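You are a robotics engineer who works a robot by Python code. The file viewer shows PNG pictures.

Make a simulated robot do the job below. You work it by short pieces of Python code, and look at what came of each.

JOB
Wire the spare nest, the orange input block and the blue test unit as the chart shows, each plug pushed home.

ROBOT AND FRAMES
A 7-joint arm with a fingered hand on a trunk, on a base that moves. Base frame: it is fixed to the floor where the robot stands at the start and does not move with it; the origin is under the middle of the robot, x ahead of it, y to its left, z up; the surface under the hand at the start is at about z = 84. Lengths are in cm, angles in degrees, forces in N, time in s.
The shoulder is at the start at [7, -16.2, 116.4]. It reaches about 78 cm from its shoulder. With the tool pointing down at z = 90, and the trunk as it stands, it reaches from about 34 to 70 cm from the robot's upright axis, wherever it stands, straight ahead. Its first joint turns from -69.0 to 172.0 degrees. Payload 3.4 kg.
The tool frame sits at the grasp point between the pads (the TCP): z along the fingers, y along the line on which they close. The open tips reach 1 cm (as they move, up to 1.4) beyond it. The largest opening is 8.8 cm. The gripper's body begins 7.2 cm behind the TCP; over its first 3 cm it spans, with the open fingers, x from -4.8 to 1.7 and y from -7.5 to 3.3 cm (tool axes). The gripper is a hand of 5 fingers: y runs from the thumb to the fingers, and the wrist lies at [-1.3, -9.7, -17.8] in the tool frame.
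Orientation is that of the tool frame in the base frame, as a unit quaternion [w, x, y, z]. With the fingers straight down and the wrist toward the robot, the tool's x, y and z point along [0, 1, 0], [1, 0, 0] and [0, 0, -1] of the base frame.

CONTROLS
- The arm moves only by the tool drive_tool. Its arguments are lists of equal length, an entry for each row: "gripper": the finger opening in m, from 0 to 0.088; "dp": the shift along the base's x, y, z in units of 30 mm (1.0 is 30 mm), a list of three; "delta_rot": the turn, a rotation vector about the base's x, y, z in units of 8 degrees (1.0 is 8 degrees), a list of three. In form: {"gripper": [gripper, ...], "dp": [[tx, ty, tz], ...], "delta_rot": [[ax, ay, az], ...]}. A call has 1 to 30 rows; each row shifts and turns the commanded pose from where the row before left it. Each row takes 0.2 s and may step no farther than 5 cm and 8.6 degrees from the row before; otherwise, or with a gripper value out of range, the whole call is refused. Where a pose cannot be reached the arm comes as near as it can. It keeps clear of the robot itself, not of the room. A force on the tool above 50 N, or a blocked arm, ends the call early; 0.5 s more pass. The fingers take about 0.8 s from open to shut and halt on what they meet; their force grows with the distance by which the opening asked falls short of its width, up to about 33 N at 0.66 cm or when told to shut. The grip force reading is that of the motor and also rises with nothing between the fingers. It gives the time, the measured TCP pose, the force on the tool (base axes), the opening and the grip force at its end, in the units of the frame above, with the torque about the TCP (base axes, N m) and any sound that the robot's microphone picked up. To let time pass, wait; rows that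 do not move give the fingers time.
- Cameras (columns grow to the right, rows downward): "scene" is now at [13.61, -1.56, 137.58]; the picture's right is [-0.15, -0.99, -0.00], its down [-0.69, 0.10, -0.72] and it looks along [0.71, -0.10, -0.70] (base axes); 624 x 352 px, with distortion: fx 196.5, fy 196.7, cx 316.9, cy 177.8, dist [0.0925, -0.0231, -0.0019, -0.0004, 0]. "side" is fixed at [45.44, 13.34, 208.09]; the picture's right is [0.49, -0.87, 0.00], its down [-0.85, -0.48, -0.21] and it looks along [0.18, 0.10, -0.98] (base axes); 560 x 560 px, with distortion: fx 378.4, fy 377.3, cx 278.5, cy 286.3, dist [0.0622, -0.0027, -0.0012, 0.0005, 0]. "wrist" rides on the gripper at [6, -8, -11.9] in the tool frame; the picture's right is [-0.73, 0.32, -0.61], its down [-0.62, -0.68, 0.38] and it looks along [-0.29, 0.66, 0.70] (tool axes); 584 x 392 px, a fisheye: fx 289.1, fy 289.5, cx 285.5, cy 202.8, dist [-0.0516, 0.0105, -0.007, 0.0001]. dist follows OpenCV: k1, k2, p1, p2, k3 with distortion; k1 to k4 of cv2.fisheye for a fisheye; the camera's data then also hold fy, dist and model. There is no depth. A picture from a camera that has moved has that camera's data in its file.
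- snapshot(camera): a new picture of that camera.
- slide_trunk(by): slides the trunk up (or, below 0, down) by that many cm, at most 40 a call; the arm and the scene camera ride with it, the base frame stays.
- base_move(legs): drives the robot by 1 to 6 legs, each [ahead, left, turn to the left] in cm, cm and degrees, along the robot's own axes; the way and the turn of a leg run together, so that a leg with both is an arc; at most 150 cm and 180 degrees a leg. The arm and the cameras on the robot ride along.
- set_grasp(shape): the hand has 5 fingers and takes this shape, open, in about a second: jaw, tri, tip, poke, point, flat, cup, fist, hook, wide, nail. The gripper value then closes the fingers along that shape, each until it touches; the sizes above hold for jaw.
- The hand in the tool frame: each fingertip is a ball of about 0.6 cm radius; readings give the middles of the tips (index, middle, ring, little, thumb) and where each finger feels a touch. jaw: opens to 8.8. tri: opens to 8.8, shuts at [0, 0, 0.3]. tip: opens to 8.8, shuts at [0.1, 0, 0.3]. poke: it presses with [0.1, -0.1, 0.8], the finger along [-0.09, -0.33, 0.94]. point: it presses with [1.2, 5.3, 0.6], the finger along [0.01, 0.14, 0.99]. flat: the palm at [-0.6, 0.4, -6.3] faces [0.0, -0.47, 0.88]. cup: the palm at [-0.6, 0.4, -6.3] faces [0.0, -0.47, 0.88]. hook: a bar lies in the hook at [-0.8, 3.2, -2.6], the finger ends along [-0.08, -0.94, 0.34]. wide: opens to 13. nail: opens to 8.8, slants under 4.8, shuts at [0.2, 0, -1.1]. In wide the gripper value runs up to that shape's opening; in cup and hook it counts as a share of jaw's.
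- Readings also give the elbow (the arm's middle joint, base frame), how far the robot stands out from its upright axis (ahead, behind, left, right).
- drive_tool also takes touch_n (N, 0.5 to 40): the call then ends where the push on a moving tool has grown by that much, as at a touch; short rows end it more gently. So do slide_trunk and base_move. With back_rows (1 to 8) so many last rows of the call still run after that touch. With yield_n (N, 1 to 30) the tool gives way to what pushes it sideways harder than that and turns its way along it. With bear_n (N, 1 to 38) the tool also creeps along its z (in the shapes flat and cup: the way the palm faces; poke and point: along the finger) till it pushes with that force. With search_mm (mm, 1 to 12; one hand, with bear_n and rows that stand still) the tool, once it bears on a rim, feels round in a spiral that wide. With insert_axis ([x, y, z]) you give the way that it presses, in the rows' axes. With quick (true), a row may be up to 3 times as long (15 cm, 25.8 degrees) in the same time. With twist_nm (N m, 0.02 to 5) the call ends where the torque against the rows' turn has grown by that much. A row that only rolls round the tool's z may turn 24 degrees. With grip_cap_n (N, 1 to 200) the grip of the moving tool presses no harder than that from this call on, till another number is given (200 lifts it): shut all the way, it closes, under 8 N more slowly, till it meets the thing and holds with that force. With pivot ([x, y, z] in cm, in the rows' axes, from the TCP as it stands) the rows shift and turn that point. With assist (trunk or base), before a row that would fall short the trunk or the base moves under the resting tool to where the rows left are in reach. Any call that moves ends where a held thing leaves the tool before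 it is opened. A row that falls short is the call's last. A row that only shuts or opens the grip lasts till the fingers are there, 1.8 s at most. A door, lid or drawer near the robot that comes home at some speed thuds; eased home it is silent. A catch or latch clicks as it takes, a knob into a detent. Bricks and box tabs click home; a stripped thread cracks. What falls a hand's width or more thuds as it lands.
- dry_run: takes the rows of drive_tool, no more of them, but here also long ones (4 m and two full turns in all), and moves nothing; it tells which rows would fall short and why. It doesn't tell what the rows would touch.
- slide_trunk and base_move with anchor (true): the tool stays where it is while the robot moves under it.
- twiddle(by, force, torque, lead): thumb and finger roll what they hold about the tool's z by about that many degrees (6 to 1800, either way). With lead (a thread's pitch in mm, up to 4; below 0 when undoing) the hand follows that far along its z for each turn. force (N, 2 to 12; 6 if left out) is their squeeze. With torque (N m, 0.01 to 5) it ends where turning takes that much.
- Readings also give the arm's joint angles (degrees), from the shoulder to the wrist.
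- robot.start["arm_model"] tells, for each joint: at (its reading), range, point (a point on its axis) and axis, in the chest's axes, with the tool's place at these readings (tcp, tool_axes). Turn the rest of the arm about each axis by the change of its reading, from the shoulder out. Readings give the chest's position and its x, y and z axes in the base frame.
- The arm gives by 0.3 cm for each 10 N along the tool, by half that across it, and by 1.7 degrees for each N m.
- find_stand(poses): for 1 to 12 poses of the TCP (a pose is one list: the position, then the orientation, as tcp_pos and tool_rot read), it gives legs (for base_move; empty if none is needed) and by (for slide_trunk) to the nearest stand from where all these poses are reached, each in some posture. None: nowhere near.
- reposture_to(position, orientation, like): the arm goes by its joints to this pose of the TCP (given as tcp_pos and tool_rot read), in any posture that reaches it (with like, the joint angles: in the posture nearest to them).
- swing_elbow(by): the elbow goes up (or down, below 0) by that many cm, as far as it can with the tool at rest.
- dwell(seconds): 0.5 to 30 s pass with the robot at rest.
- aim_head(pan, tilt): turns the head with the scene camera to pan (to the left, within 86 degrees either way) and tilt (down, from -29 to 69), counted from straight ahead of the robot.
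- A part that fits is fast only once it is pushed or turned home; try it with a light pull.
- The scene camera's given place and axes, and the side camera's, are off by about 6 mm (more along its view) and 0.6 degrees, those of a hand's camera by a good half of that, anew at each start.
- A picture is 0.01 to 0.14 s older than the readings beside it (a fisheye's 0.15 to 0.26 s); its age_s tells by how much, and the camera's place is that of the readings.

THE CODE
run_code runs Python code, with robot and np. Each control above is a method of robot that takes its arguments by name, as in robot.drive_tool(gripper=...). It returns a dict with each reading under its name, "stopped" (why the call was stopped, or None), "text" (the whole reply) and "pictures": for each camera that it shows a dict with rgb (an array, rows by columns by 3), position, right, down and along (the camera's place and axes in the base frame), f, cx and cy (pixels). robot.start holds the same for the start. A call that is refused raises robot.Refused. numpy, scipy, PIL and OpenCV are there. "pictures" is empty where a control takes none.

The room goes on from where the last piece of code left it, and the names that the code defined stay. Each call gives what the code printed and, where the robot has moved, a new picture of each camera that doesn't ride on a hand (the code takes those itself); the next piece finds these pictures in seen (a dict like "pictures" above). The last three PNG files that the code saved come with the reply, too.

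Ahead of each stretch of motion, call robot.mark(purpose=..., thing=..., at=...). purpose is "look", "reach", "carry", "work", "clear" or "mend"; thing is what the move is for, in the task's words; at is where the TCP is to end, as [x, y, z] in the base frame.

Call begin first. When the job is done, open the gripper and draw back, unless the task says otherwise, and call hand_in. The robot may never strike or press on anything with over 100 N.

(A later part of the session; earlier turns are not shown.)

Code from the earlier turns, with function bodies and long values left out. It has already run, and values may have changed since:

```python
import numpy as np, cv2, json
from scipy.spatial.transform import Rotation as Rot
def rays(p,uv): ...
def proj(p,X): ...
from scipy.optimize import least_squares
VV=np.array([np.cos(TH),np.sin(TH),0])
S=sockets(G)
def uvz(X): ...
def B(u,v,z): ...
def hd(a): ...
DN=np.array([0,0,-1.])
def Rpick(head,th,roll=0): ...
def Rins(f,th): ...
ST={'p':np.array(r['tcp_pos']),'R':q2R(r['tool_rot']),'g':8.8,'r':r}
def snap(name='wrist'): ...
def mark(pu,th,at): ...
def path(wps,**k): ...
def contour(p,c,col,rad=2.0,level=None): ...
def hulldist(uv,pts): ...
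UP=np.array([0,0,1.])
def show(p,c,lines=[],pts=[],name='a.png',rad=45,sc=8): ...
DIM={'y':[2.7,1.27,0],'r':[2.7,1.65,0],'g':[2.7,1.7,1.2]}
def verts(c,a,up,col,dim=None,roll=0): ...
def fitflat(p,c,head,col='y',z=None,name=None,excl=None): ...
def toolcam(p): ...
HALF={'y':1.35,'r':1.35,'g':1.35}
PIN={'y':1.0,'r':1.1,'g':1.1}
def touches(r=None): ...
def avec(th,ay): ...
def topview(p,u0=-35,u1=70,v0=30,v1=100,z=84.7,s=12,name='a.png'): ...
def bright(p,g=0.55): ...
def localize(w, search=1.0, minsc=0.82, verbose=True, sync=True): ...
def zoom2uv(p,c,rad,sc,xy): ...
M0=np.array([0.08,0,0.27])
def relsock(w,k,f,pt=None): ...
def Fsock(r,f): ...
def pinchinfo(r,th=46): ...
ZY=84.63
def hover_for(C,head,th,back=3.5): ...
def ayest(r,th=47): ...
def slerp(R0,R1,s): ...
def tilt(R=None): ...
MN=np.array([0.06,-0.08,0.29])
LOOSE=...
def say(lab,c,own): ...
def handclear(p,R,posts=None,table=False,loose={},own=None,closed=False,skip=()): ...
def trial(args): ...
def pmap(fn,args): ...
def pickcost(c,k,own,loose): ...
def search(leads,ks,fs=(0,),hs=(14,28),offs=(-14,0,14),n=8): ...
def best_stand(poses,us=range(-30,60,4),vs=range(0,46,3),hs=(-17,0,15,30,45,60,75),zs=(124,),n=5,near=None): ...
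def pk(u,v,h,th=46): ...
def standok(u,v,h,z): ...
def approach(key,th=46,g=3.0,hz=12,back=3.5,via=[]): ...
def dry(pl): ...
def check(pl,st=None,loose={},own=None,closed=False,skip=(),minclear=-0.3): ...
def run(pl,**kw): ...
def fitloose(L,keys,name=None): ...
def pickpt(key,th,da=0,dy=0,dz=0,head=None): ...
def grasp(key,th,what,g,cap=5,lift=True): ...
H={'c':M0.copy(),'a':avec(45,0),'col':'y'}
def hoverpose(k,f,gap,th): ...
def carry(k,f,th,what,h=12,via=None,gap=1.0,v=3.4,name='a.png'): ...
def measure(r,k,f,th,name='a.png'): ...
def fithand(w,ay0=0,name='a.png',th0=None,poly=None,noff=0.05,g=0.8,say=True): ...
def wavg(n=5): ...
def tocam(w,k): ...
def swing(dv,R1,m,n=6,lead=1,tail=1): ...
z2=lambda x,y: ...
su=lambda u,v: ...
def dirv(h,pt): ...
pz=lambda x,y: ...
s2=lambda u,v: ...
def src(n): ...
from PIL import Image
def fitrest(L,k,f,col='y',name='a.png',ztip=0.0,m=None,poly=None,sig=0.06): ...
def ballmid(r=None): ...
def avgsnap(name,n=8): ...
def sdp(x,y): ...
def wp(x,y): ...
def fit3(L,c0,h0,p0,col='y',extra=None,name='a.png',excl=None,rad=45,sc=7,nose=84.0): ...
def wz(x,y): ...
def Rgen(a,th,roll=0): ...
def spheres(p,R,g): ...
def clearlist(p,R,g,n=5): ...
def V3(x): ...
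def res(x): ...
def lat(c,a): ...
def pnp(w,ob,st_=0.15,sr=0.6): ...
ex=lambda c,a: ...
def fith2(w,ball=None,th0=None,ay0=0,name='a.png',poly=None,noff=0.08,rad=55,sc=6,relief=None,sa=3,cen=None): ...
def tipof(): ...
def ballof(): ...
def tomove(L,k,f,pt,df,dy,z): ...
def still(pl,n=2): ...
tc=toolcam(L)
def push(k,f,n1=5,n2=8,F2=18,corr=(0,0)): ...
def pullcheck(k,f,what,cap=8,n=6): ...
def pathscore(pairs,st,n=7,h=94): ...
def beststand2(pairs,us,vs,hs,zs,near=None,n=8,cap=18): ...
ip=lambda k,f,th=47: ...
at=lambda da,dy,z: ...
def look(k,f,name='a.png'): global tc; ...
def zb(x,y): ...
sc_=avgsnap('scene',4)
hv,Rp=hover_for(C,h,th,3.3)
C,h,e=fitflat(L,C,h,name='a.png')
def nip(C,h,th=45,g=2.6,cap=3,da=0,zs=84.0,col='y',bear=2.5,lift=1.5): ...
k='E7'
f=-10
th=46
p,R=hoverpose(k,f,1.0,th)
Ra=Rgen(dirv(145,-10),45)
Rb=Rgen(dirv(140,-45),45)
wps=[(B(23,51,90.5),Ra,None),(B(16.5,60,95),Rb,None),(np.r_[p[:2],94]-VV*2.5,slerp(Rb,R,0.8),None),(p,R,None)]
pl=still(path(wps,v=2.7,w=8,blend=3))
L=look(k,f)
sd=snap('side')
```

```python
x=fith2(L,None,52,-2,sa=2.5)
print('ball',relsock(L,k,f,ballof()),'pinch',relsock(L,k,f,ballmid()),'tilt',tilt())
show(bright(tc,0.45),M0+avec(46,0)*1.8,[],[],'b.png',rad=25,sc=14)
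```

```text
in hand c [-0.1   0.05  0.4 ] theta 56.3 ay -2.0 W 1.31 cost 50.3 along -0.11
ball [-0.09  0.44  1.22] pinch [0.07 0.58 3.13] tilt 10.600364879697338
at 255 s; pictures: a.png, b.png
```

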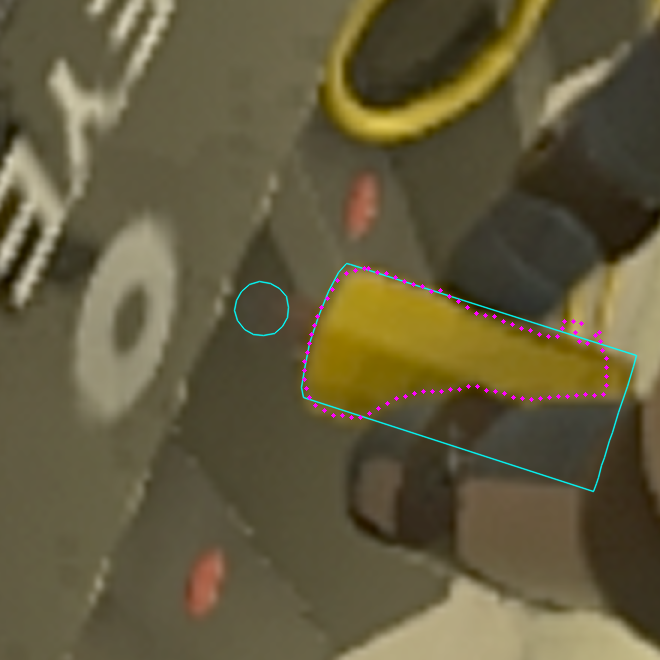

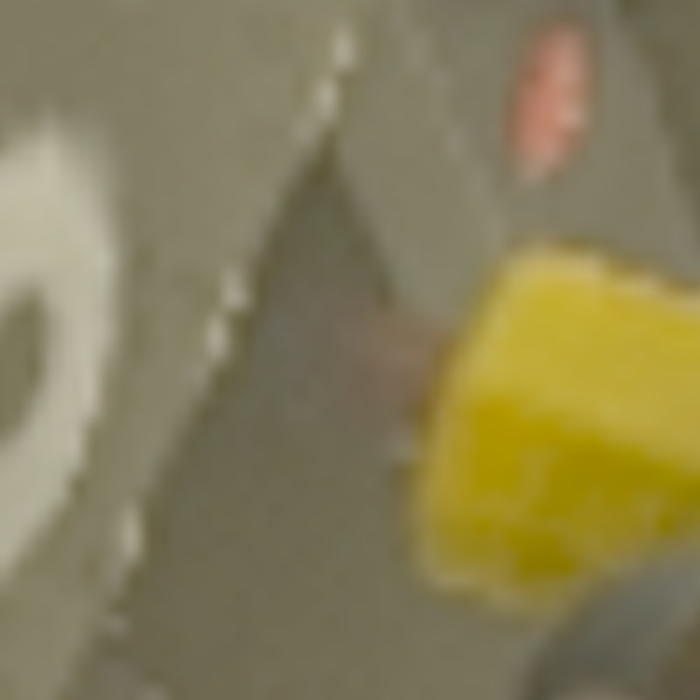

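```python
def thumbmask(tc,ct,r=None):
    ft=np.array((r or ST['r'])['fingertips'][4]);segs=[ft+[0,0,0.1],ft+[0.1,-0.55,-1.6],ft+[0.25,-1.3,-4.2]];keep=np.ones(len(ct),bool)
    for A_,B_,ra,rb in ((segs[0],segs[1],0.66,0.78),(segs[1],segs[2],0.78,1.0)):
        for s in np.linspace(0,1,8):
            X=A_+(B_-A_)*s;keep&=np.linalg.norm(ct-proj(tc,X)[0],axis=1)>(ra+(rb-ra)*s)*tc['f']/np.linalg.norm(X-tc['position'])+1.5
    return keep
def fith2(w,ball=None,th0=None,ay0=0,name='a.png',noff=0.1,rad=55,sc=6,relief=None,sa=3,cen=None,amin=-0.9):
    col=H['col'];tc=toolcam(w);ct=contour(bright(tc,0.85),H['c']+H['a']*0.3,col,rad=2.2);ct=ct[thumbmask(tc,ct)];bm=ballmid();Lb=HALF[col]+PIN[col]-0.25
    e0,e1=proj(tc,[H['c'],H['c']+H['a']]);d_=(e1-e0);ct=ct[(ct-e0)@d_/(d_@d_)>amin]
    def V(x): a=avec(x[3],x[4]);return proj(tc,verts(x[:3],a,np.cross(a,[0,1.,0]),col,[DIM[col][0]+.05,x[5],DIM[col][2]]))
    def res(x):
        a=avec(x[3],x[4]);e=hulldist(V(x),ct)[0]/0.5;e=np.sign(e)*np.sqrt(1.5*np.log1p(e*e/1.5))*0.6;d=x[:3]-bm;d-=a*(d@a);n=np.cross(a,[0,1.,0]);n/=np.linalg.norm(n)
        o=[(d@n-noff)/0.07,d[1]/0.05,(x[4]-ay0)/sa,(x[5]-DIM[col][1]-0.06)/0.04]
        if ball is not None: o+=list((proj(tc,x[:3]+a*Lb)[0]-ball)/0.4)
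        if relief is not None: o+=list((proj(tc,x[:3]-a*(HALF[col]+1.0))[0]-relief)/0.5)
        return np.r_[e,o]
    th0=np.degrees(np.arctan2(H['a'][0],H['a'][2])) if th0 is None else th0
    s=least_squares(res,np.r_[H['c'],th0,ay0+0.01,DIM[col][1]+0.05],jac='3-point',x_scale=[1,1,1,20,20,1]);x=s.x;H['c'],H['a']=x[:3].copy(),avec(x[3],x[4]);a=H['a']
    print('in hand c',x[:3],'theta %.1f ay %.1f W %.2f cost %.1f'%(*x[3:],s.cost),'along %.2f'%((x[:3]-bm)@a))
    if name:
        u1=np.cross(a,tc['position']-x[:3]);u1/=np.linalg.norm(u1);bc=x[:3]+a*Lb;u2=np.cross(u1,(tc['position']-bc)/np.linalg.norm(tc['position']-bc))
        circ=[bc+0.25*(u1*np.cos(q)+u2*np.sin(q)) for q in np.linspace(0,2*np.pi,17)]
        show(bright(tc,0.65),M0+avec(46,0)*1.2 if cen is None else cen,[hulldist(V(x),ct)[1],proj(tc,np.array(circ))],[ct],name,rad=rad,sc=sc)
    return x
ball=zoom2uv(tc,M0+avec(46,0)*1.8,25,14,(325,345))
x=fith2(L,ball,58,-2,sa=2.5,name='b.png');print('ball',relsock(L,k,f,ballof()),'tilt',tilt())
def lower(L,k,f,df=0,dy=0,z=0.5,R1=None):
    R0=ST['R'];R1=R0 if R1 is None else R1;b=ballof();c0=ST['p']+R0@b;d=relsock(L,k,f,b);c1=c0+hd(f)*(df-d[0])+hd(f+90)*(dy-d[1])+[0,0,z-d[2]]
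    n=max(2,int(np.ceil(np.degrees(Rot.from_matrix(R1@R0.T).magnitude())/6)));pl=[]
    for s in np.arange(1,n+1)/n:
        R=slerp(R0,R1,s);c=c0+(c1-c0)*[min(1,s*1.4),min(1,s*1.4),s];pl.append((c-R@b,R,0))
    return still(pl)
mark('work','yellow plug into EYE 7',S[k]+[0,0,1.7])
r=run(lower(L,k,f,0,0,0.5,Rins(f,50)));L=look(k,f)
```

```text
in hand c [-0.12  0.03  0.4 ] theta 54.8 ay -0.3 W 1.33 cost 12.1 along -0.12
ball [-0.03  0.48  1.22] tilt 8.889821789638775
t 255.9 uvz [16.1  74.9  90.11] err [-0.01 -0.23  0.28] [ 0.21 -0.14  0.03] F [0.1, 0.7, 0.5] open 0.91 2.7 q [ 43.  55. -67.  97.   2. -49.  18.] stop None
   | mean force: [0.08, 0.15, -0.05]
   | touch: [[0.0, 0.83, 0.38], -, -, -, [-0.02, -0.51, 0.37]]
   | joints allow a turn about the tool's z of: [200.0, -150.0]
   index centre f -0.01 y 1.18 a 0.09 contact-centre f 0.15 y -0.35 a -0.07
   thumb centre f 0.04 y -0.95 a -0.03 contact-centre f 0.10 y 0.44 a 0.03
rings ['E5', 'E6', 'E7'] shift uvz [-0.21 -0.01 -0.16] rot [ 0.02  0.01 -0.03] rms px 0.05
ay [-3.1 -0.9]
at 256 s; pictures: scene, side, b.png, a.png
```

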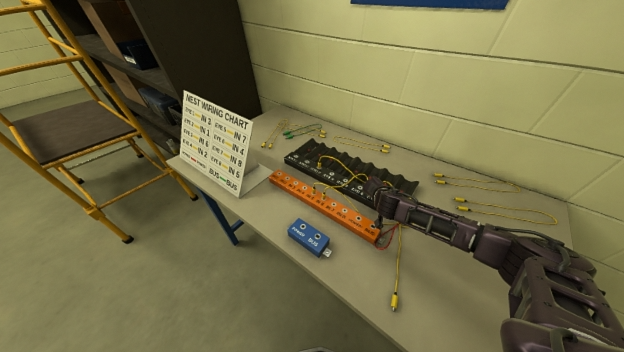

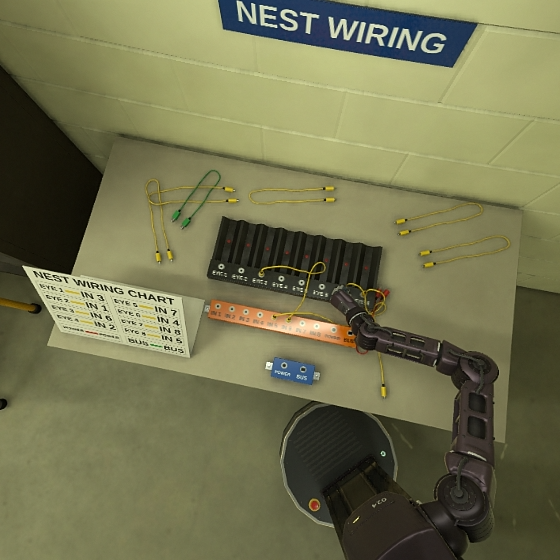

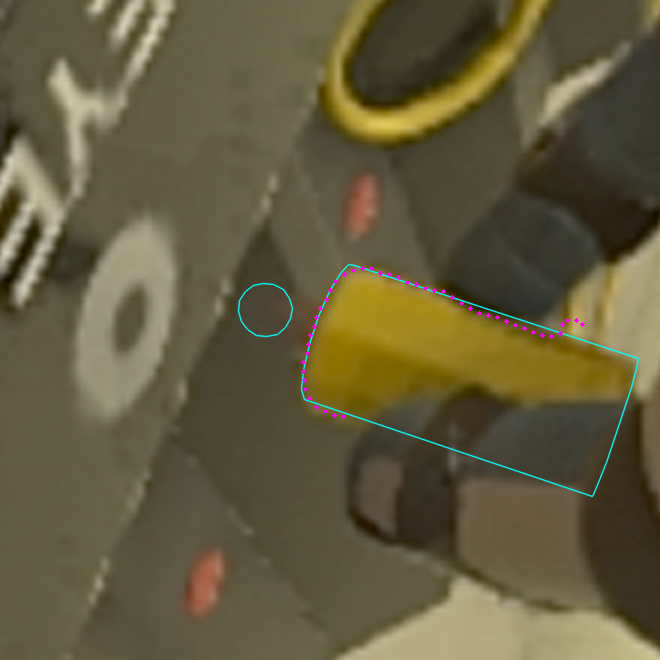

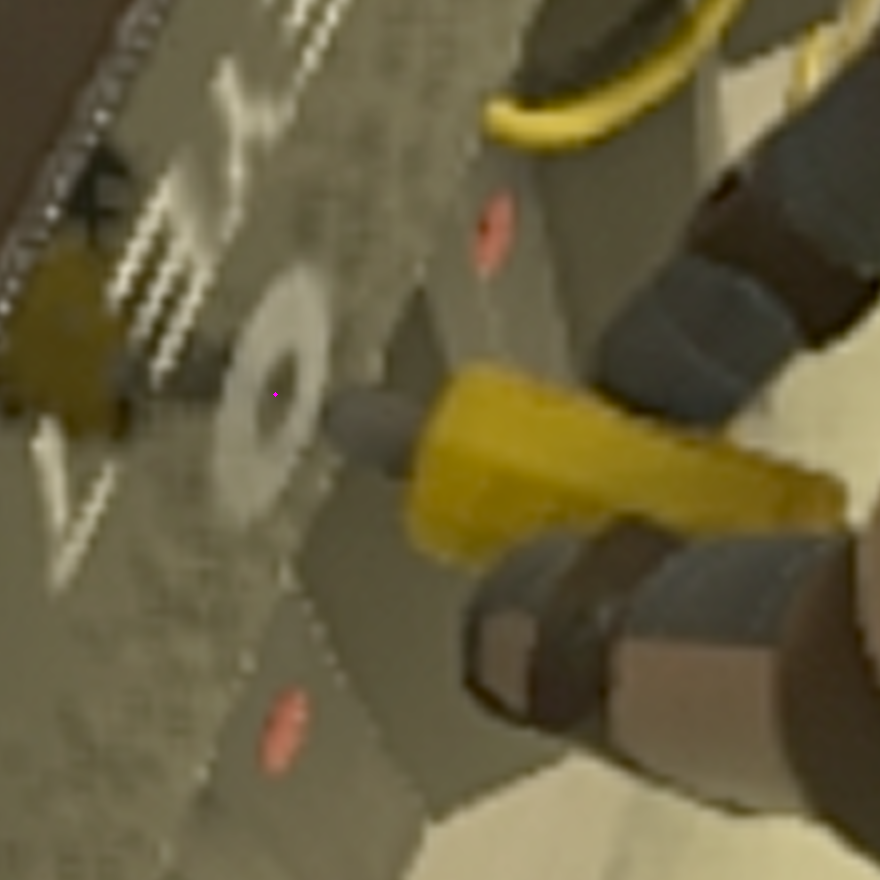

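```python
x=fith2(L,zb(362,422),55,-1,sa=2.5,name=None);print('ball',relsock(L,k,f,ballof()),'pinch',relsock(L,k,f,ballmid()))
def mirror(L,k,f,uvb,uvm,dz=-0.03):
    # ball centre from its direct and its mirrored image
    z0=S[k][2]+dz;o=L['position'];d1=rays(L,uvb)[0];d2=rays(L,uvm)[0]*[1,1,-1];o2=o*[1,1,-1]+[0,0,2*z0]
    t=np.linalg.lstsq(np.c_[d1,-d2],o2-o,rcond=None)[0];X=(o+d1*t[0]+o2+d2*t[1])/2-S[k];return np.array([X@hd(f),X@hd(f+90),X[2]])
print('mirror',mirror(L,k,f,zb(362,422),zb(198,368)))
def dip(L,k,f,df=0,dy=0,z=-0.1):
    R=ST['R'];p1=tomove(L,k,f,ballof(),df,dy,z);p0=ST['p'].copy();d=p1-p0
    r=run(still([(p0+d*[1,1,0.35],R,0),(p0+d*[1,1,0.7],R,0),(p1,R,0)]));pinchinfo(r,th)
    L=localize(wavg(3));print('F',Fsock(r,f),'model ball',relsock(L,k,f,ballof()),'pinch',relsock(L,k,f,ballmid()))
    show(bright(L,0.65),S[k]+[0,0,1.3],[],[proj(L,S[k]+np.outer([0,0.5,2.7],UP)),proj(toolcam(L),ballof())],'a.png',rad=45,sc=9);return L
L=dip(L,k,f,-0.03,-0.02)
```

```text
in hand c [-0.15  0.01  0.38] theta 50.7 ay 1.2 W 1.33 cost 9.0 along -0.14
ball [0.05 0.01 0.66] pinch [-0.15  0.07  2.55]
mirror [0.14 0.09 0.63]
t 257.0 uvz [16.14 74.74 89.66] err [ 0.02 -0.23  0.45] [ 0.02 -0.06 -0.05] F [-0.3, 0.6, 3.1] open 1.04 3.2 q [ 42.  55. -67.  96.   1. -49.  18.] stop None
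   | mean force: [-0.53, 0.23, 2.9]
   | touch: [[0.0, 0.77, 0.41], -, -, -, [-0.04, -0.48, 0.31]]
   | joints allow a turn about the tool's z of: [200.0, -150.0]
   index centre f 0.06 y 1.25 a -0.04 contact-centre f 0.09 y -0.48 a 0.08
   thumb centre f 0.07 y -0.85 a -0.07 contact-centre f 0.04 y 0.37 a 0.01
rings ['E4', 'E5', 'E6'] shift uvz [-0.12 -0.07 -0.28] rot [-0.    0.   -0.03] rms px 0.08
F [-0.5   0.29  2.9 ] model ball [-0.08 -0.12  0.06] pinch [-0.23  0.02  2.03]
at 257 s; pictures: scene, side, a.png
```

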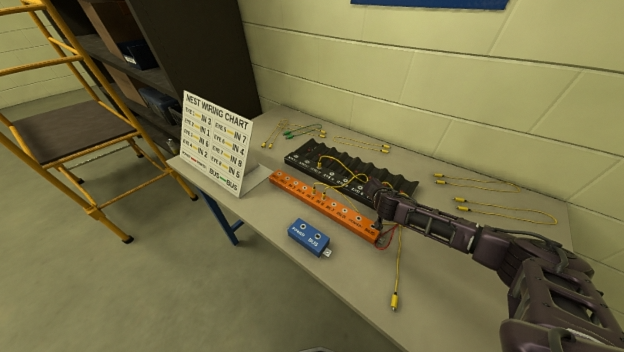

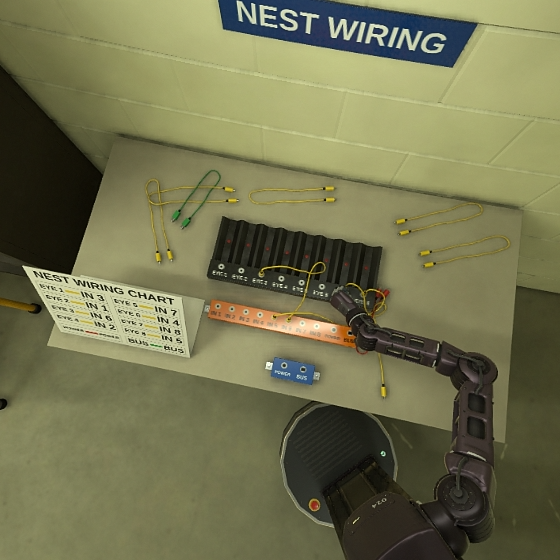

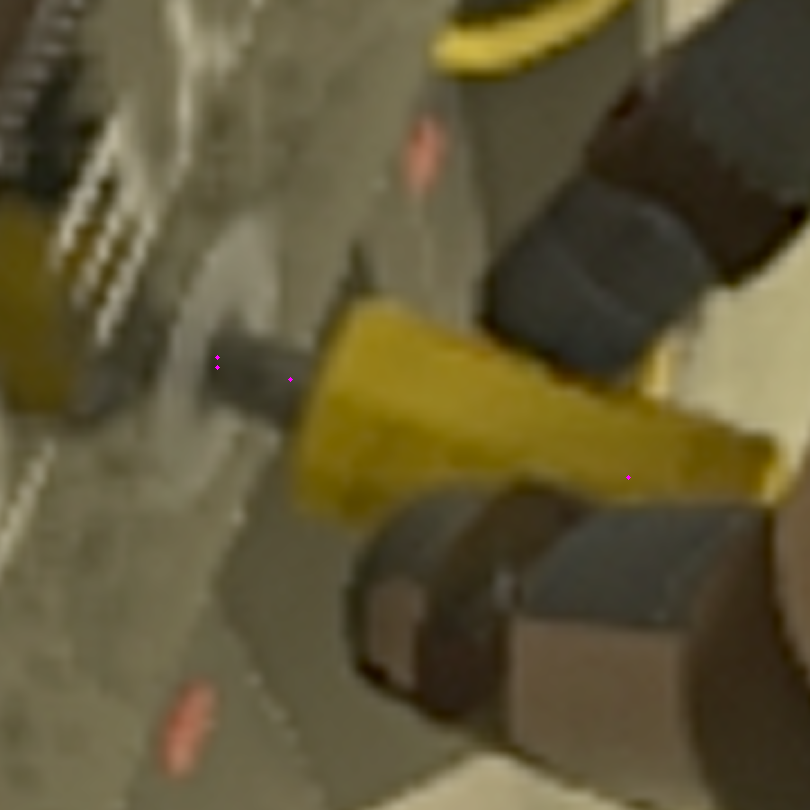

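```python
def push(k,f,n1=4,n2=8,F2=18,corr=(0,0),aim=(-0.16,-0.05)):
    R=ST['R'];m=ballmid()
    r=run(swing(hd(f)*corr[0]+hd(f+90)*corr[1],R,m,n=1,lead=0,tail=n1-1),bear_n=10,insert_axis=[0,0,-1],grip_cap_n=13)
    L=localize(wavg(2),minsc=0.75,verbose=False);d=relsock(L,k,f,ballmid());pinchinfo(r,th);print('F',Fsock(r,f),'pinch',d)
    if 'snap' in r['text']: return r,L
    e=d[:2]-aim
    if np.hypot(*e)>0.45 or r['opening']<0.25: print('HALT');return r,L
    c=-np.clip(e,-0.2,0.2)*0.7*(np.abs(e)>0.08)
    r=run(swing(hd(f)*c[0]+hd(f+90)*c[1],ST['R'],ballmid(),n=1,lead=0,tail=n2-1),bear_n=F2,insert_axis=[0,0,-1],grip_cap_n=18)
    L=localize(wavg(2),minsc=0.75,verbose=False);pinchinfo(r,th);print('F',Fsock(r,f),'pinch',relsock(L,k,f,ballmid()))
    return r,L
def seeplug(L,k,name='a.png',col='y'):
    V=proj(L,verts(S[k]+[0,0,HALF[col]+0.02],DN,hd(0),col,[DIM[col][0],DIM[col][1]+0.06,DIM[col][2]]))
    show(bright(L,0.65),S[k]+[0,0,1.3],[hulldist(V,np.zeros((1,2)))[1]],[proj(L,S[k])],name,rad=42,sc=7)
r,L=push(k,f,corr=(0.03,0));seeplug(L,k)
```

```text
t 258.4 uvz [15.99 74.51 89.32] err [-0.24 -0.05 -0.05] [0.25 0.02 0.26] F [-1.8, 0.9, 6.4] open 0.94 13.2 q [ 42.  54. -67.  96.   0. -48.  19.] stop None
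   | mean force: [-0.72, 0.33, 6.44]
   | touch: [[0.53, 0.69, 0.41], -, -, -, [-0.09, -0.38, 0.32]]
   | joints allow a turn about the tool's z of: [200.0, -150.0]
   index centre f -0.45 y 0.97 a 0.48 contact-centre f 0.24 y -0.28 a -0.06
   thumb centre f 0.15 y -0.70 a -0.16 contact-centre f 0.00 y 0.32 a 0.07
F [-0.67  0.42  6.44] pinch [-0.55  0.05  1.46]
t 260.4 uvz [16.12 74.22 88.19] err [-0.47 -0.29 -0.83] [ 0.33 -0.12  0.1 ] F [-10.2, -3.4, 15.0] open 1.03 5.1 q [ 40.  53. -66.  94.  -2. -47.  20.] stop None
   | mean force: [-9.01, -2.14, 10.54]
   | touch: [[0.24, 0.78, 0.67], -, -, -, [-0.22, -0.29, 0.33]]
   | joints allow a turn about the tool's z of: [190.0, -160.0]
   index centre f -0.04 y 0.81 a -0.04 contact-centre f 0.22 y -0.03 a 0.43
   thumb centre f 0.04 y -0.49 a -0.26 contact-centre f 0.21 y 0.20 a 0.09
F [-9.21 -1.   10.54] pinch [-0.73 -0.01  0.75]
at 261 s; pictures: scene, side, a.png
```

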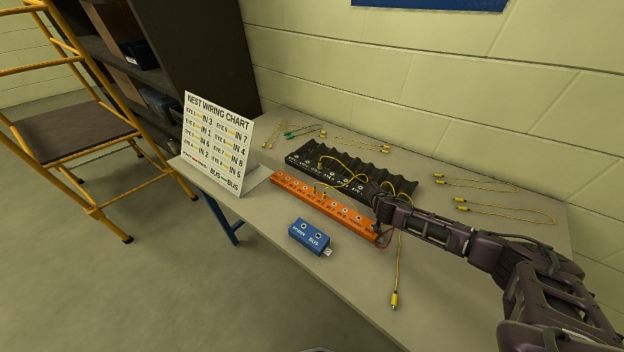

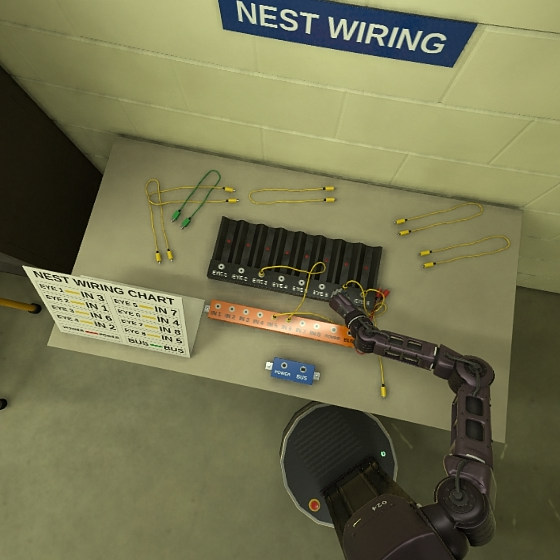

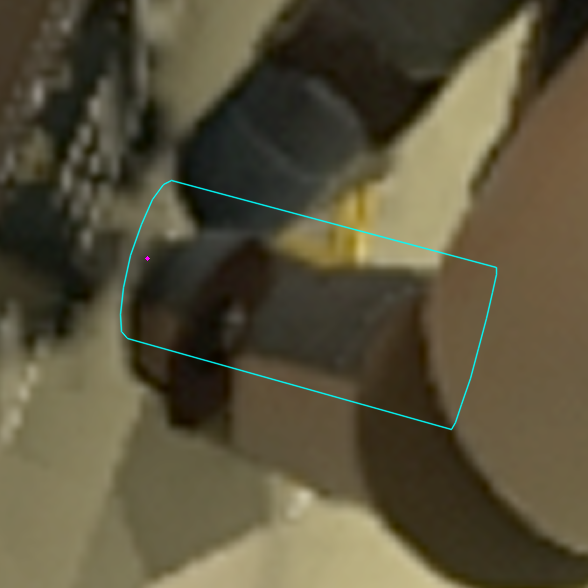

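```python
p0=ST['p'].copy();R=ST['R'].copy()
mark('mend','yellow plug that slipped at EYE 7',p0+[0,0,4.5])
r=run(still([(p0+[0,0,0.8],R,0),(p0+[0,0,2.2]-hd(f)*0.3,R,2.6),(p0+[0,0,4.5]-hd(f)*0.8,R,2.6)]),grip_cap_n=3)
L=localize(wavg(3));sd=avgsnap('side',6);sc_=avgsnap('scene',6)
Image.fromarray(bright(L,0.7)['rgb']).resize((1168,784),Image.LANCZOS).save('a.png')
topview(sd,0,45,50,95,86,20,'b.png');show(sc_,B(20,76,87),[],[],'c.png',rad=45,sc=9)
```

```text
t 261.9 uvz [16.11 74.05 91.84] err [ 0.61 -0.15 -0.66] [-0.51  0.4  -0.29] F [-0.8, 0.5, -0.1] open 2.56 0.1 q [ 44.  56. -66. 101.   4. -52.  16.] stop None
   | mean force: [-0.23, -0.59, 0.21]
   | joints allow a turn about the tool's z of: [160.0, -150.0]
rings ['E5', 'E6', 'E7', 'IP'] shift uvz [-0.07  0.01 -0.22] rot [-0.05 -0.03 -0.01] rms px 0.08
at 262 s; pictures: scene, side, a.png, b.png, c.png
```

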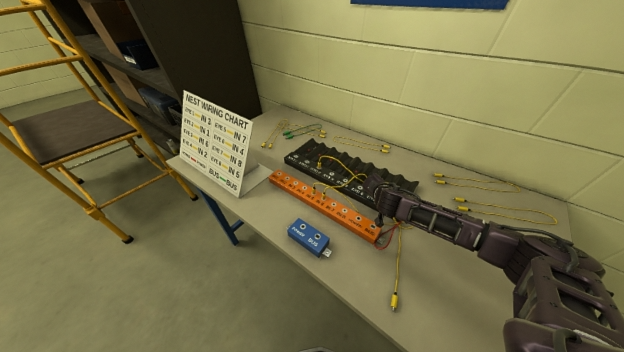

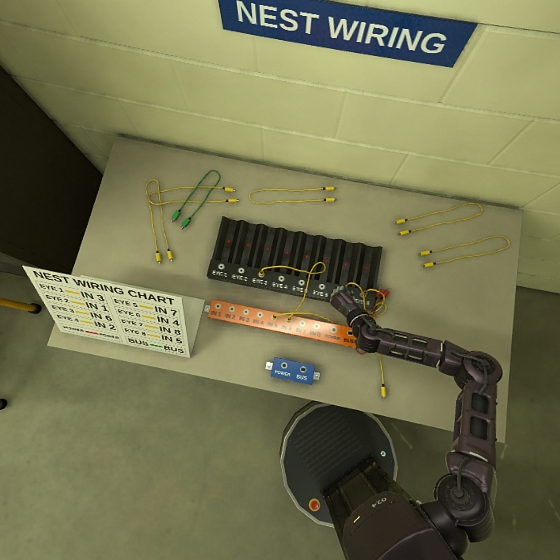

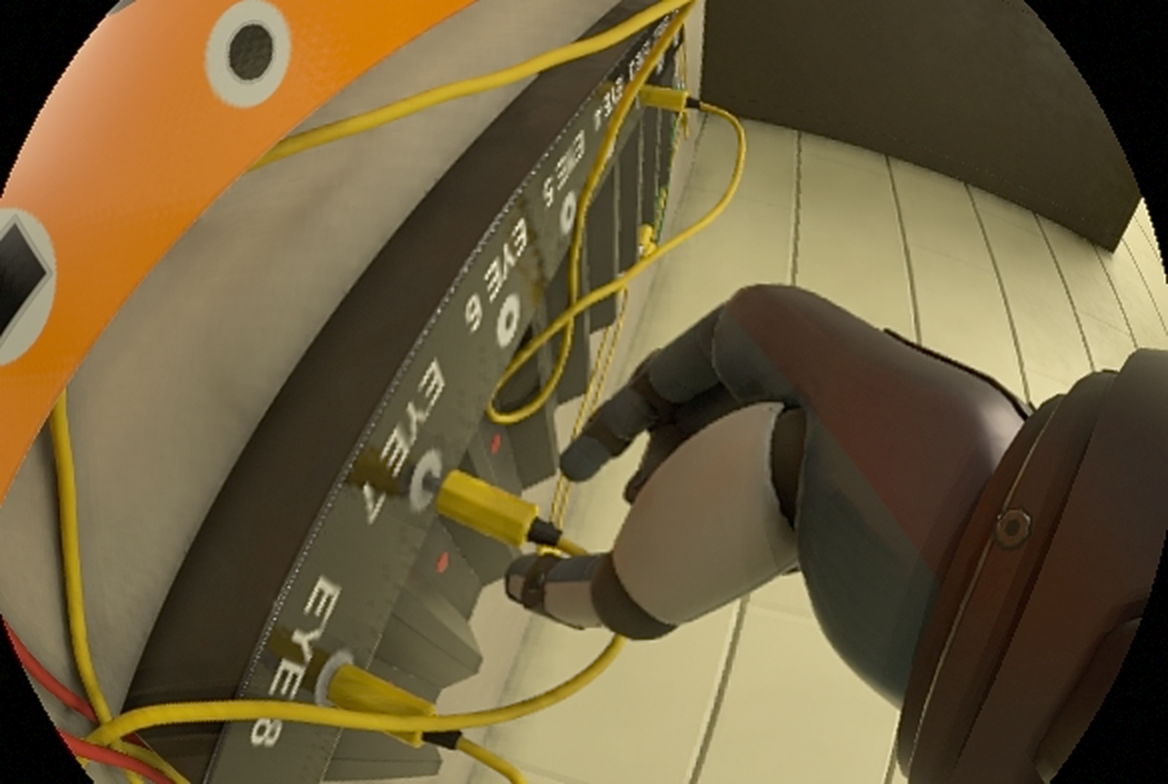

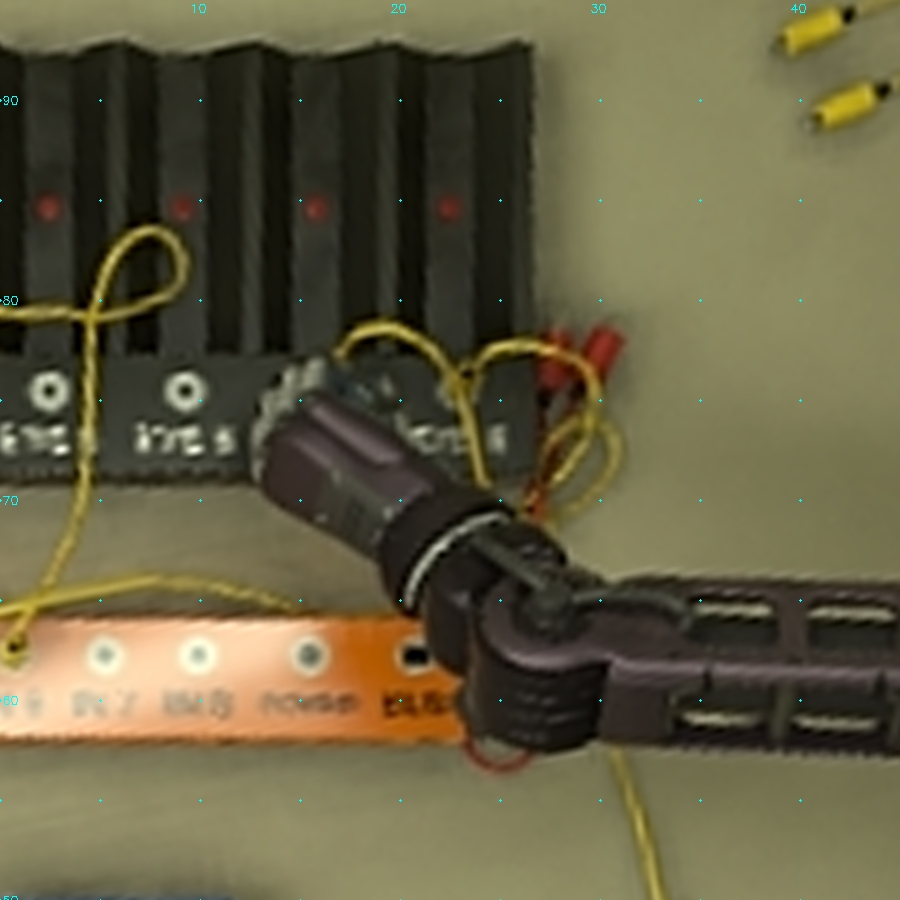

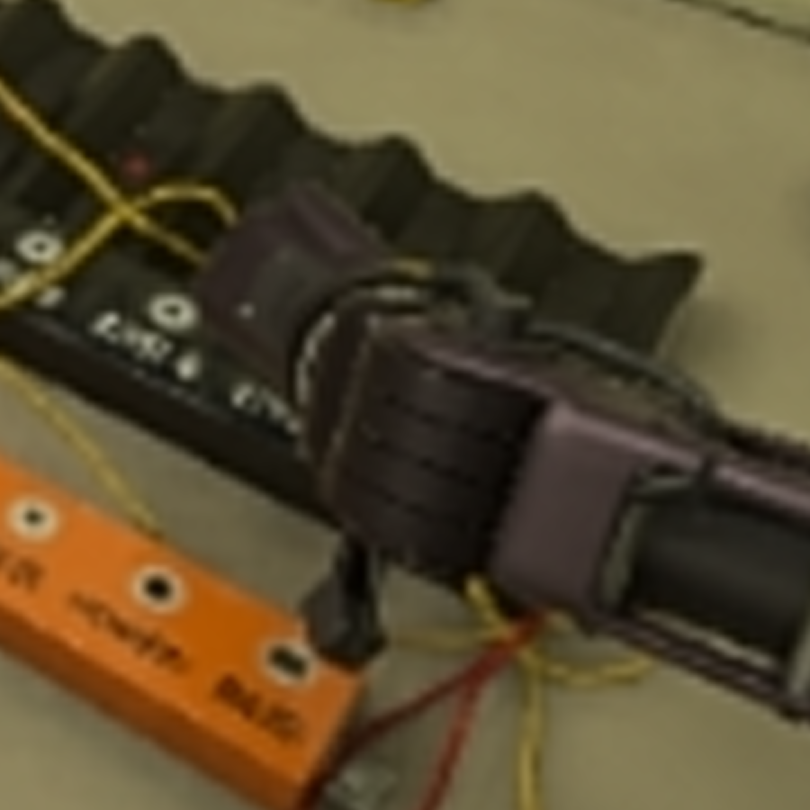

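```python
L=localize(wavg(5))
show(bright(L,0.6),S[k]+[0,0,1.3],[],[proj(L,S[k]+np.outer([0,0.5,2.7],UP))],'b.png',rad=50,sc=9)
def fitlean(L,k,f,col='y',relief=None,name='a.png',x0=(5,0.01,0.5),extra=None,rad=50,sc=8):
    def pose(x):
        a=DN-hd(f)*np.tan(np.radians(x[0]))-hd(f+90)*np.tan(np.radians(x[1]));a/=np.linalg.norm(a);return S[k]-a*(x[2]+HALF[col]),a
    c,a=pose(x0);ct=contour(bright(L,0.8),c,col,rad=2.3);ct=ct[thumbmask(toolcam(L),ct)]
    V=lambda x:proj(L,verts(*pose(x),hd(f),col,[DIM[col][0],x[3],DIM[col][2]]))
    def res(x):
        e=hulldist(V(x),ct)[0]/0.5;o=[np.sign(e)*np.sqrt(1.5*np.log1p(e*e/1.5))*0.6,[(x[3]-DIM[col][1]-0.06)/0.04]];c,a=pose(x)
        if relief is not None: o.append((proj(L,c-a*(HALF[col]+1.0))[0]-relief)/0.4)
        if extra: o.append(extra(c,a))
        return np.concatenate(o)
    s=least_squares(res,np.r_[x0,DIM[col][1]+0.05],jac='3-point',x_scale=[10,10,1,1]);x=s.x;c,a=pose(x)
    print('lean f %.1f y %.1f gap %.2f W %.2f'%tuple(x),'cost %.1f'%s.cost,'sd',np.sqrt(np.diag(np.linalg.pinv(s.jac.T@s.jac))).round(2))
    if name: show(bright(L,0.65),S[k]+[0,0,1.6],[hulldist(V(x),ct)[1]],[ct,proj(L,c-a*(HALF[col]+1.0))],name,rad=rad,sc=sc)
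    return x,c,a
x,c,a=fitlean(L,k,f,x0=(12,-3,0.5))
```

```text
rings ['E5', 'E6', 'E7', 'IP'] shift uvz [-0.07  0.01 -0.22] rot [-0.05 -0.03 -0.01] rms px 0.08
lean f 7.8 y -3.7 gap 0.75 W 1.38 cost 6.6 sd [1.39 0.76 0.02 0.02]
at 262 s; pictures: b.png, a.png
```

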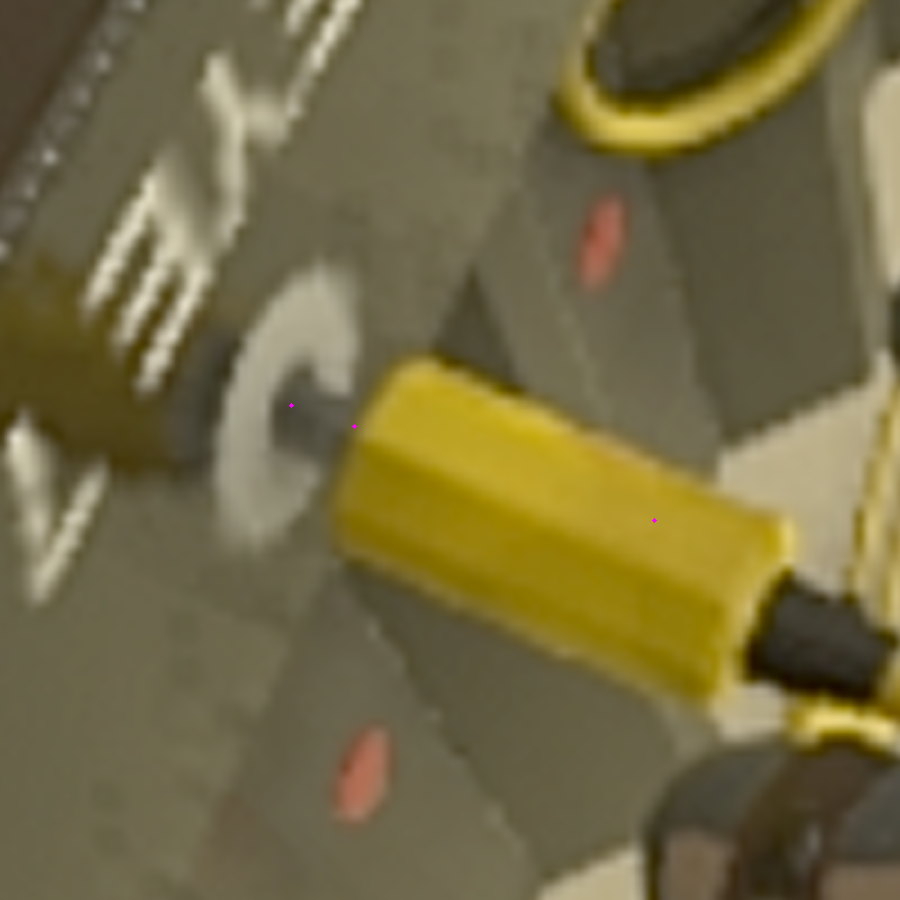

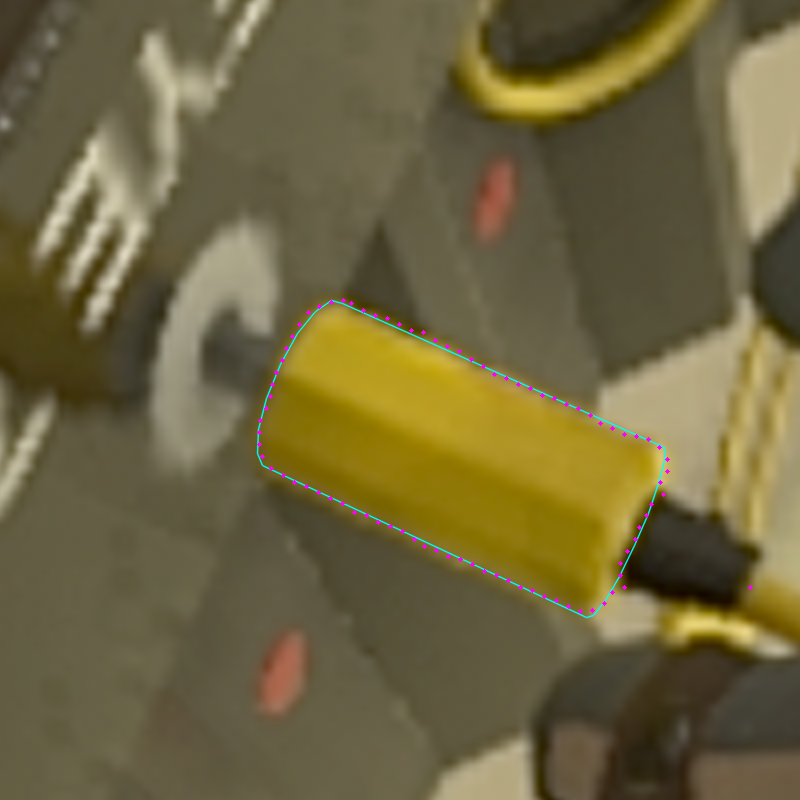

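```python
th=46;R=Rins(f,th);tg=c-hd(f)*0.03-R@MN;p0=ST['p'].copy();R0=ST['R'].copy()
pl=still([(p0+(tg-p0)*s,slerp(R0,R,s),2.6) for s in (0.35,0.7,1)]);assert dry(pl);mark('mend','yellow plug standing in EYE 7',tg);r=run(pl)
L=localize(wavg(3));x,c,a=fitlean(L,k,f,x0=x[:3]);e=L['t']+L['Rt']@MN-c;print('meet - centre',np.round([e@hd(f),e@hd(f+90),e[2]],2),r['fingertips'][0],r['fingertips'][4])
```

```text
t 263.1 uvz [16.2  75.34 89.67] err [ 0.13 -0.19  0.19] [ 0.23  0.13 -0.07] F [-0.6, 0.5, -0.5] open 2.57 0.1 q [ 44.  55. -66.  94.   8. -46.  15.] stop None
   | mean force: [0.37, -0.25, -0.19]
   | joints allow a turn about the tool's z of: [200.0, -150.0]
rings ['E5', 'E6'] shift uvz [-0.12 -0.09 -0.13] rot [-0.03 -0.01 -0.01] rms px 0.09
lean f 5.8 y -6.2 gap 0.77 W 1.36 cost 10.4 sd [1.47 0.86 0.02 0.02]
meet - centre [ 0.13  0.05 -0.03] [0.04, 1.97, 0.24] [0.04, -2.05, 0.37]
at 263 s; pictures: scene, side, a.png
```

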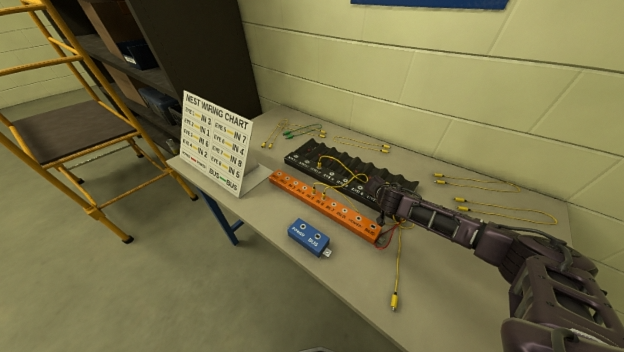

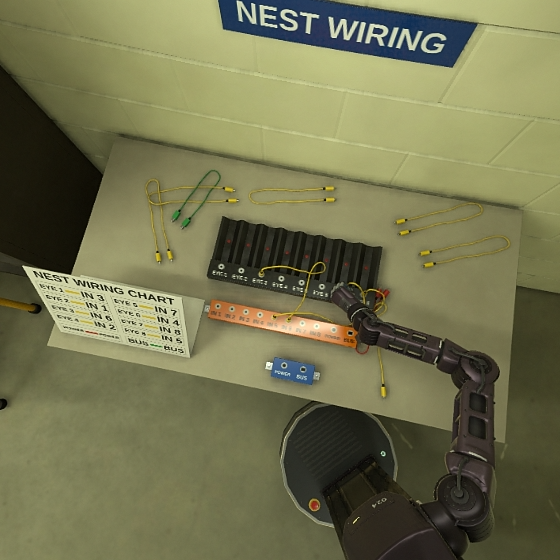

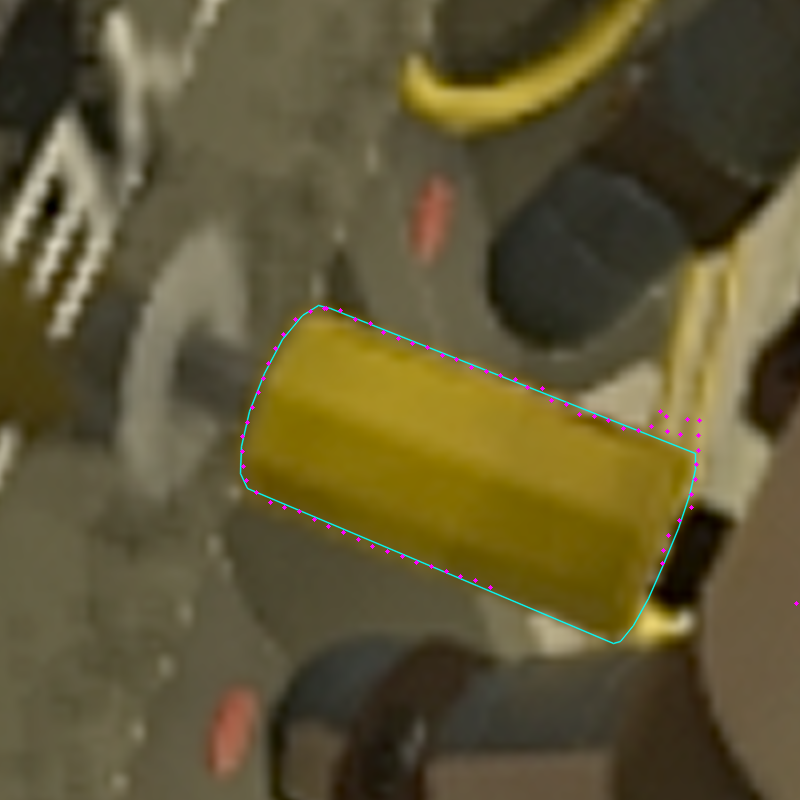

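```python
R=ST['R'];p1=ST['p']-hd(f)*0.1-hd(f+90)*0.02
r=run([(p1,R,0)]*4,grip_cap_n=3.5);pinchinfo(r,th)
mark('work','yellow plug into EYE 7',S[k]+[0,0,1.7])
r=run(swing(hd(f)*-0.27+hd(f+90)*0.16,R,ballmid(),n=2,lead=1,tail=2),bear_n=4,insert_axis=[0,0,-1],grip_cap_n=4);pinchinfo(r,th)
L=localize(wavg(3),minsc=0.75);print('F',Fsock(r,f),'pinch',relsock(L,k,f,ballmid()));x,c,a=fitlean(L,k,f,x0=(1,0.01,0.7))
```

```text
t 264.4 uvz [16.02 75.11 89.54] err [-0.14 -0.03  0.07] [ 0.02 -0.02  0.07] F [0.0, 1.1, -0.6] open 0.95 3.8 q [ 44.  55. -66.  95.   8. -46.  15.] stop None
   | mean force: [0.25, 0.45, 0.06]
   | touch: [[0.11, 0.66, 0.29], -, -, -, [0.01, -0.7, 0.22]]
   | joints allow a turn about the tool's z of: [200.0, -150.0]
   index centre f 0.12 y 1.05 a 0.03 contact-centre f -0.13 y -0.39 a 0.00
   thumb centre f 0.01 y -1.19 a -0.14 contact-centre f 0.00 y 0.49 a 0.06
t 265.6 uvz [15.75 74.91 89.62] err [-0.12  0.05  0.15] [ 0.07 -0.17 -0.04] F [1.2, -0.1, 3.3] open 0.93 3.9 q [ 43.  55. -66.  95.   7. -47.  15.] stop None
   | mean force: [0.9, 0.23, 3.57]
   | touch: [[0.08, 0.68, 0.24], -, -, -, [-0.09, -0.7, 0.1]]
   | joints allow a turn about the tool's z of: [200.0, -150.0]
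   index centre f 0.14 y 1.14 a 0.11 contact-centre f -0.16 y -0.46 a -0.13
   thumb centre f 0.08 y -1.24 a -0.19 contact-centre f -0.09 y 0.54 a -0.06
rings ['E5', 'E6'] shift uvz [ 0.04  0.02 -0.24] rot [-0.03 -0.01 -0.02] rms px 0.04
F [0.92 0.12 3.57] pinch [-0.   -0.03  1.96]
lean f -0.2 y 0.2 gap 0.73 W 1.35 cost 8.2 sd [3.16 2.12 0.05 0.02]
at 266 s; pictures: scene, side, a.png
```

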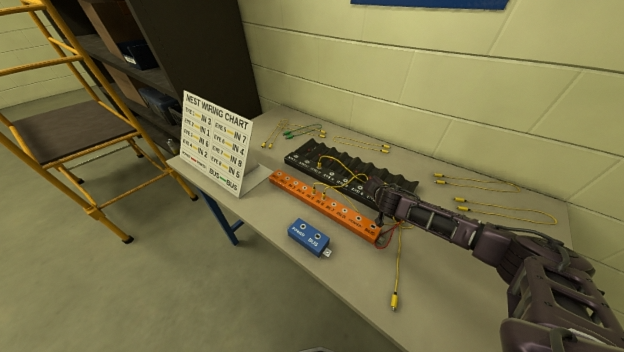

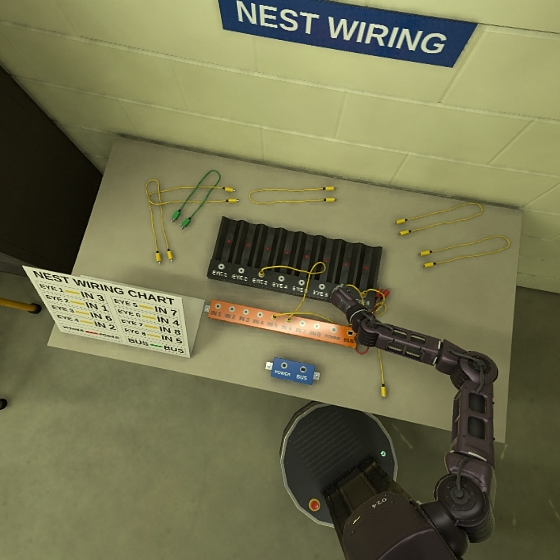

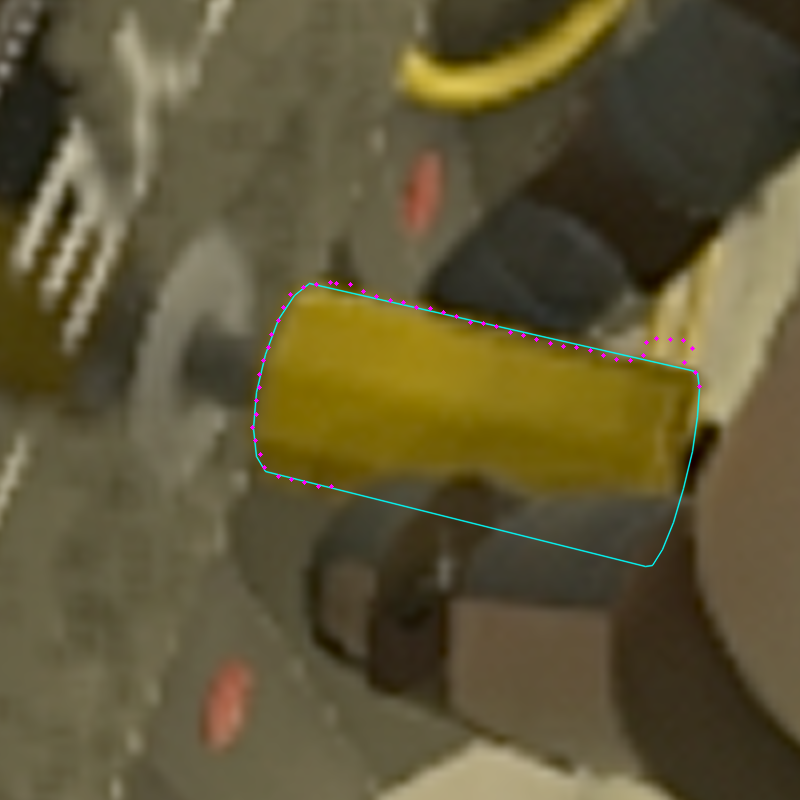

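```python
def stage(k,f,F,N,n=3,df=0,dy=0,dz=0):
    R=ST['R'];p1=ST['p']+hd(f)*df+hd(f+90)*dy-[0,0,dz]
    r=run([(p1,R,0)]*n,bear_n=F,insert_axis=[0,0,-1],grip_cap_n=N);pinchinfo(r,th);return r
def state(k,f,fit=True,name='a.png'):
    r=ST['r'];L=localize(wavg(2),minsc=0.75,verbose=False);d=relsock(L,k,f,ballmid());print('F',Fsock(r,f),'pinch',d)
    if fit:
        try: fitlean(L,k,f,x0=(1,0.01,max(0.02,d[2]-1.25)),name=name,col=H['col'])
        except Exception as e_: print('no fit',e_)
    return L
def badgrip(r):
    ft=np.array(r['fingertips']);t=touches(r);n=np.cross(avec(th,0),[0,1.,0])*np.sign(th)
    if not t or not t[0] or not t[4]: return True
    return abs((ft[0]-ft[4])@n)>0.38 or abs(((np.array(t[0])-ft[0])+(np.array(t[4])-ft[4]))@n/2)>0.2
r=stage(k,f,8,6.5,df=-0.06,dz=0.15)
if not badgrip(r): r=stage(k,f,13,10,dz=0.2)
L=state(k,f)
```

```text
t 266.5 uvz [15.97 74.84 89.32] err [-0.01 -0.15  0.14] [0.18 0.01 0.09] F [0.7, 1.0, 7.4] open 0.94 6.4 q [ 43.  54. -66.  94.   7. -46.  16.] stop None
   | mean force: [0.57, 0.47, 6.42]
   | touch: [[0.05, 0.68, 0.33], -, -, -, [0.09, -0.66, 0.2]]
   | joints allow a turn about the tool's z of: [200.0, -150.0]
   index centre f 0.04 y 1.03 a -0.00 contact-centre f 0.02 y -0.35 a 0.02
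   thumb centre f 0.07 y -1.07 a -0.19 contact-centre f -0.13 y 0.41 a 0.15
t 267.4 uvz [15.94 74.9  89.  ] err [ 0.05  0.04 -0.12] [-0.05 -0.11 -0.15] F [0.9, 1.4, 10.1] open 0.77 9.9 q [ 43.  54. -65.  94.   6. -46.  16.] stop None
   | mean force: [0.44, 0.16, 9.59]
   | touch: [[0.01, 0.63, 0.36], -, -, -, [-0.09, -0.65, 0.16]]
   | joints allow a turn about the tool's z of: [200.0, -150.0]
   index centre f 0.16 y 1.04 a 0.06 contact-centre f -0.05 y -0.41 a -0.05
   thumb centre f 0.14 y -0.99 a -0.23 contact-centre f -0.10 y 0.34 a 0.03
F [0.46 0.1  9.59] pinch [-0.1   0.01  1.58]
lean f -2.9 y 5.4 gap 0.53 W 1.33 cost 3.8 sd [3.75 2.73 0.06 0.03]
at 267 s; pictures: scene, side, a.png
```

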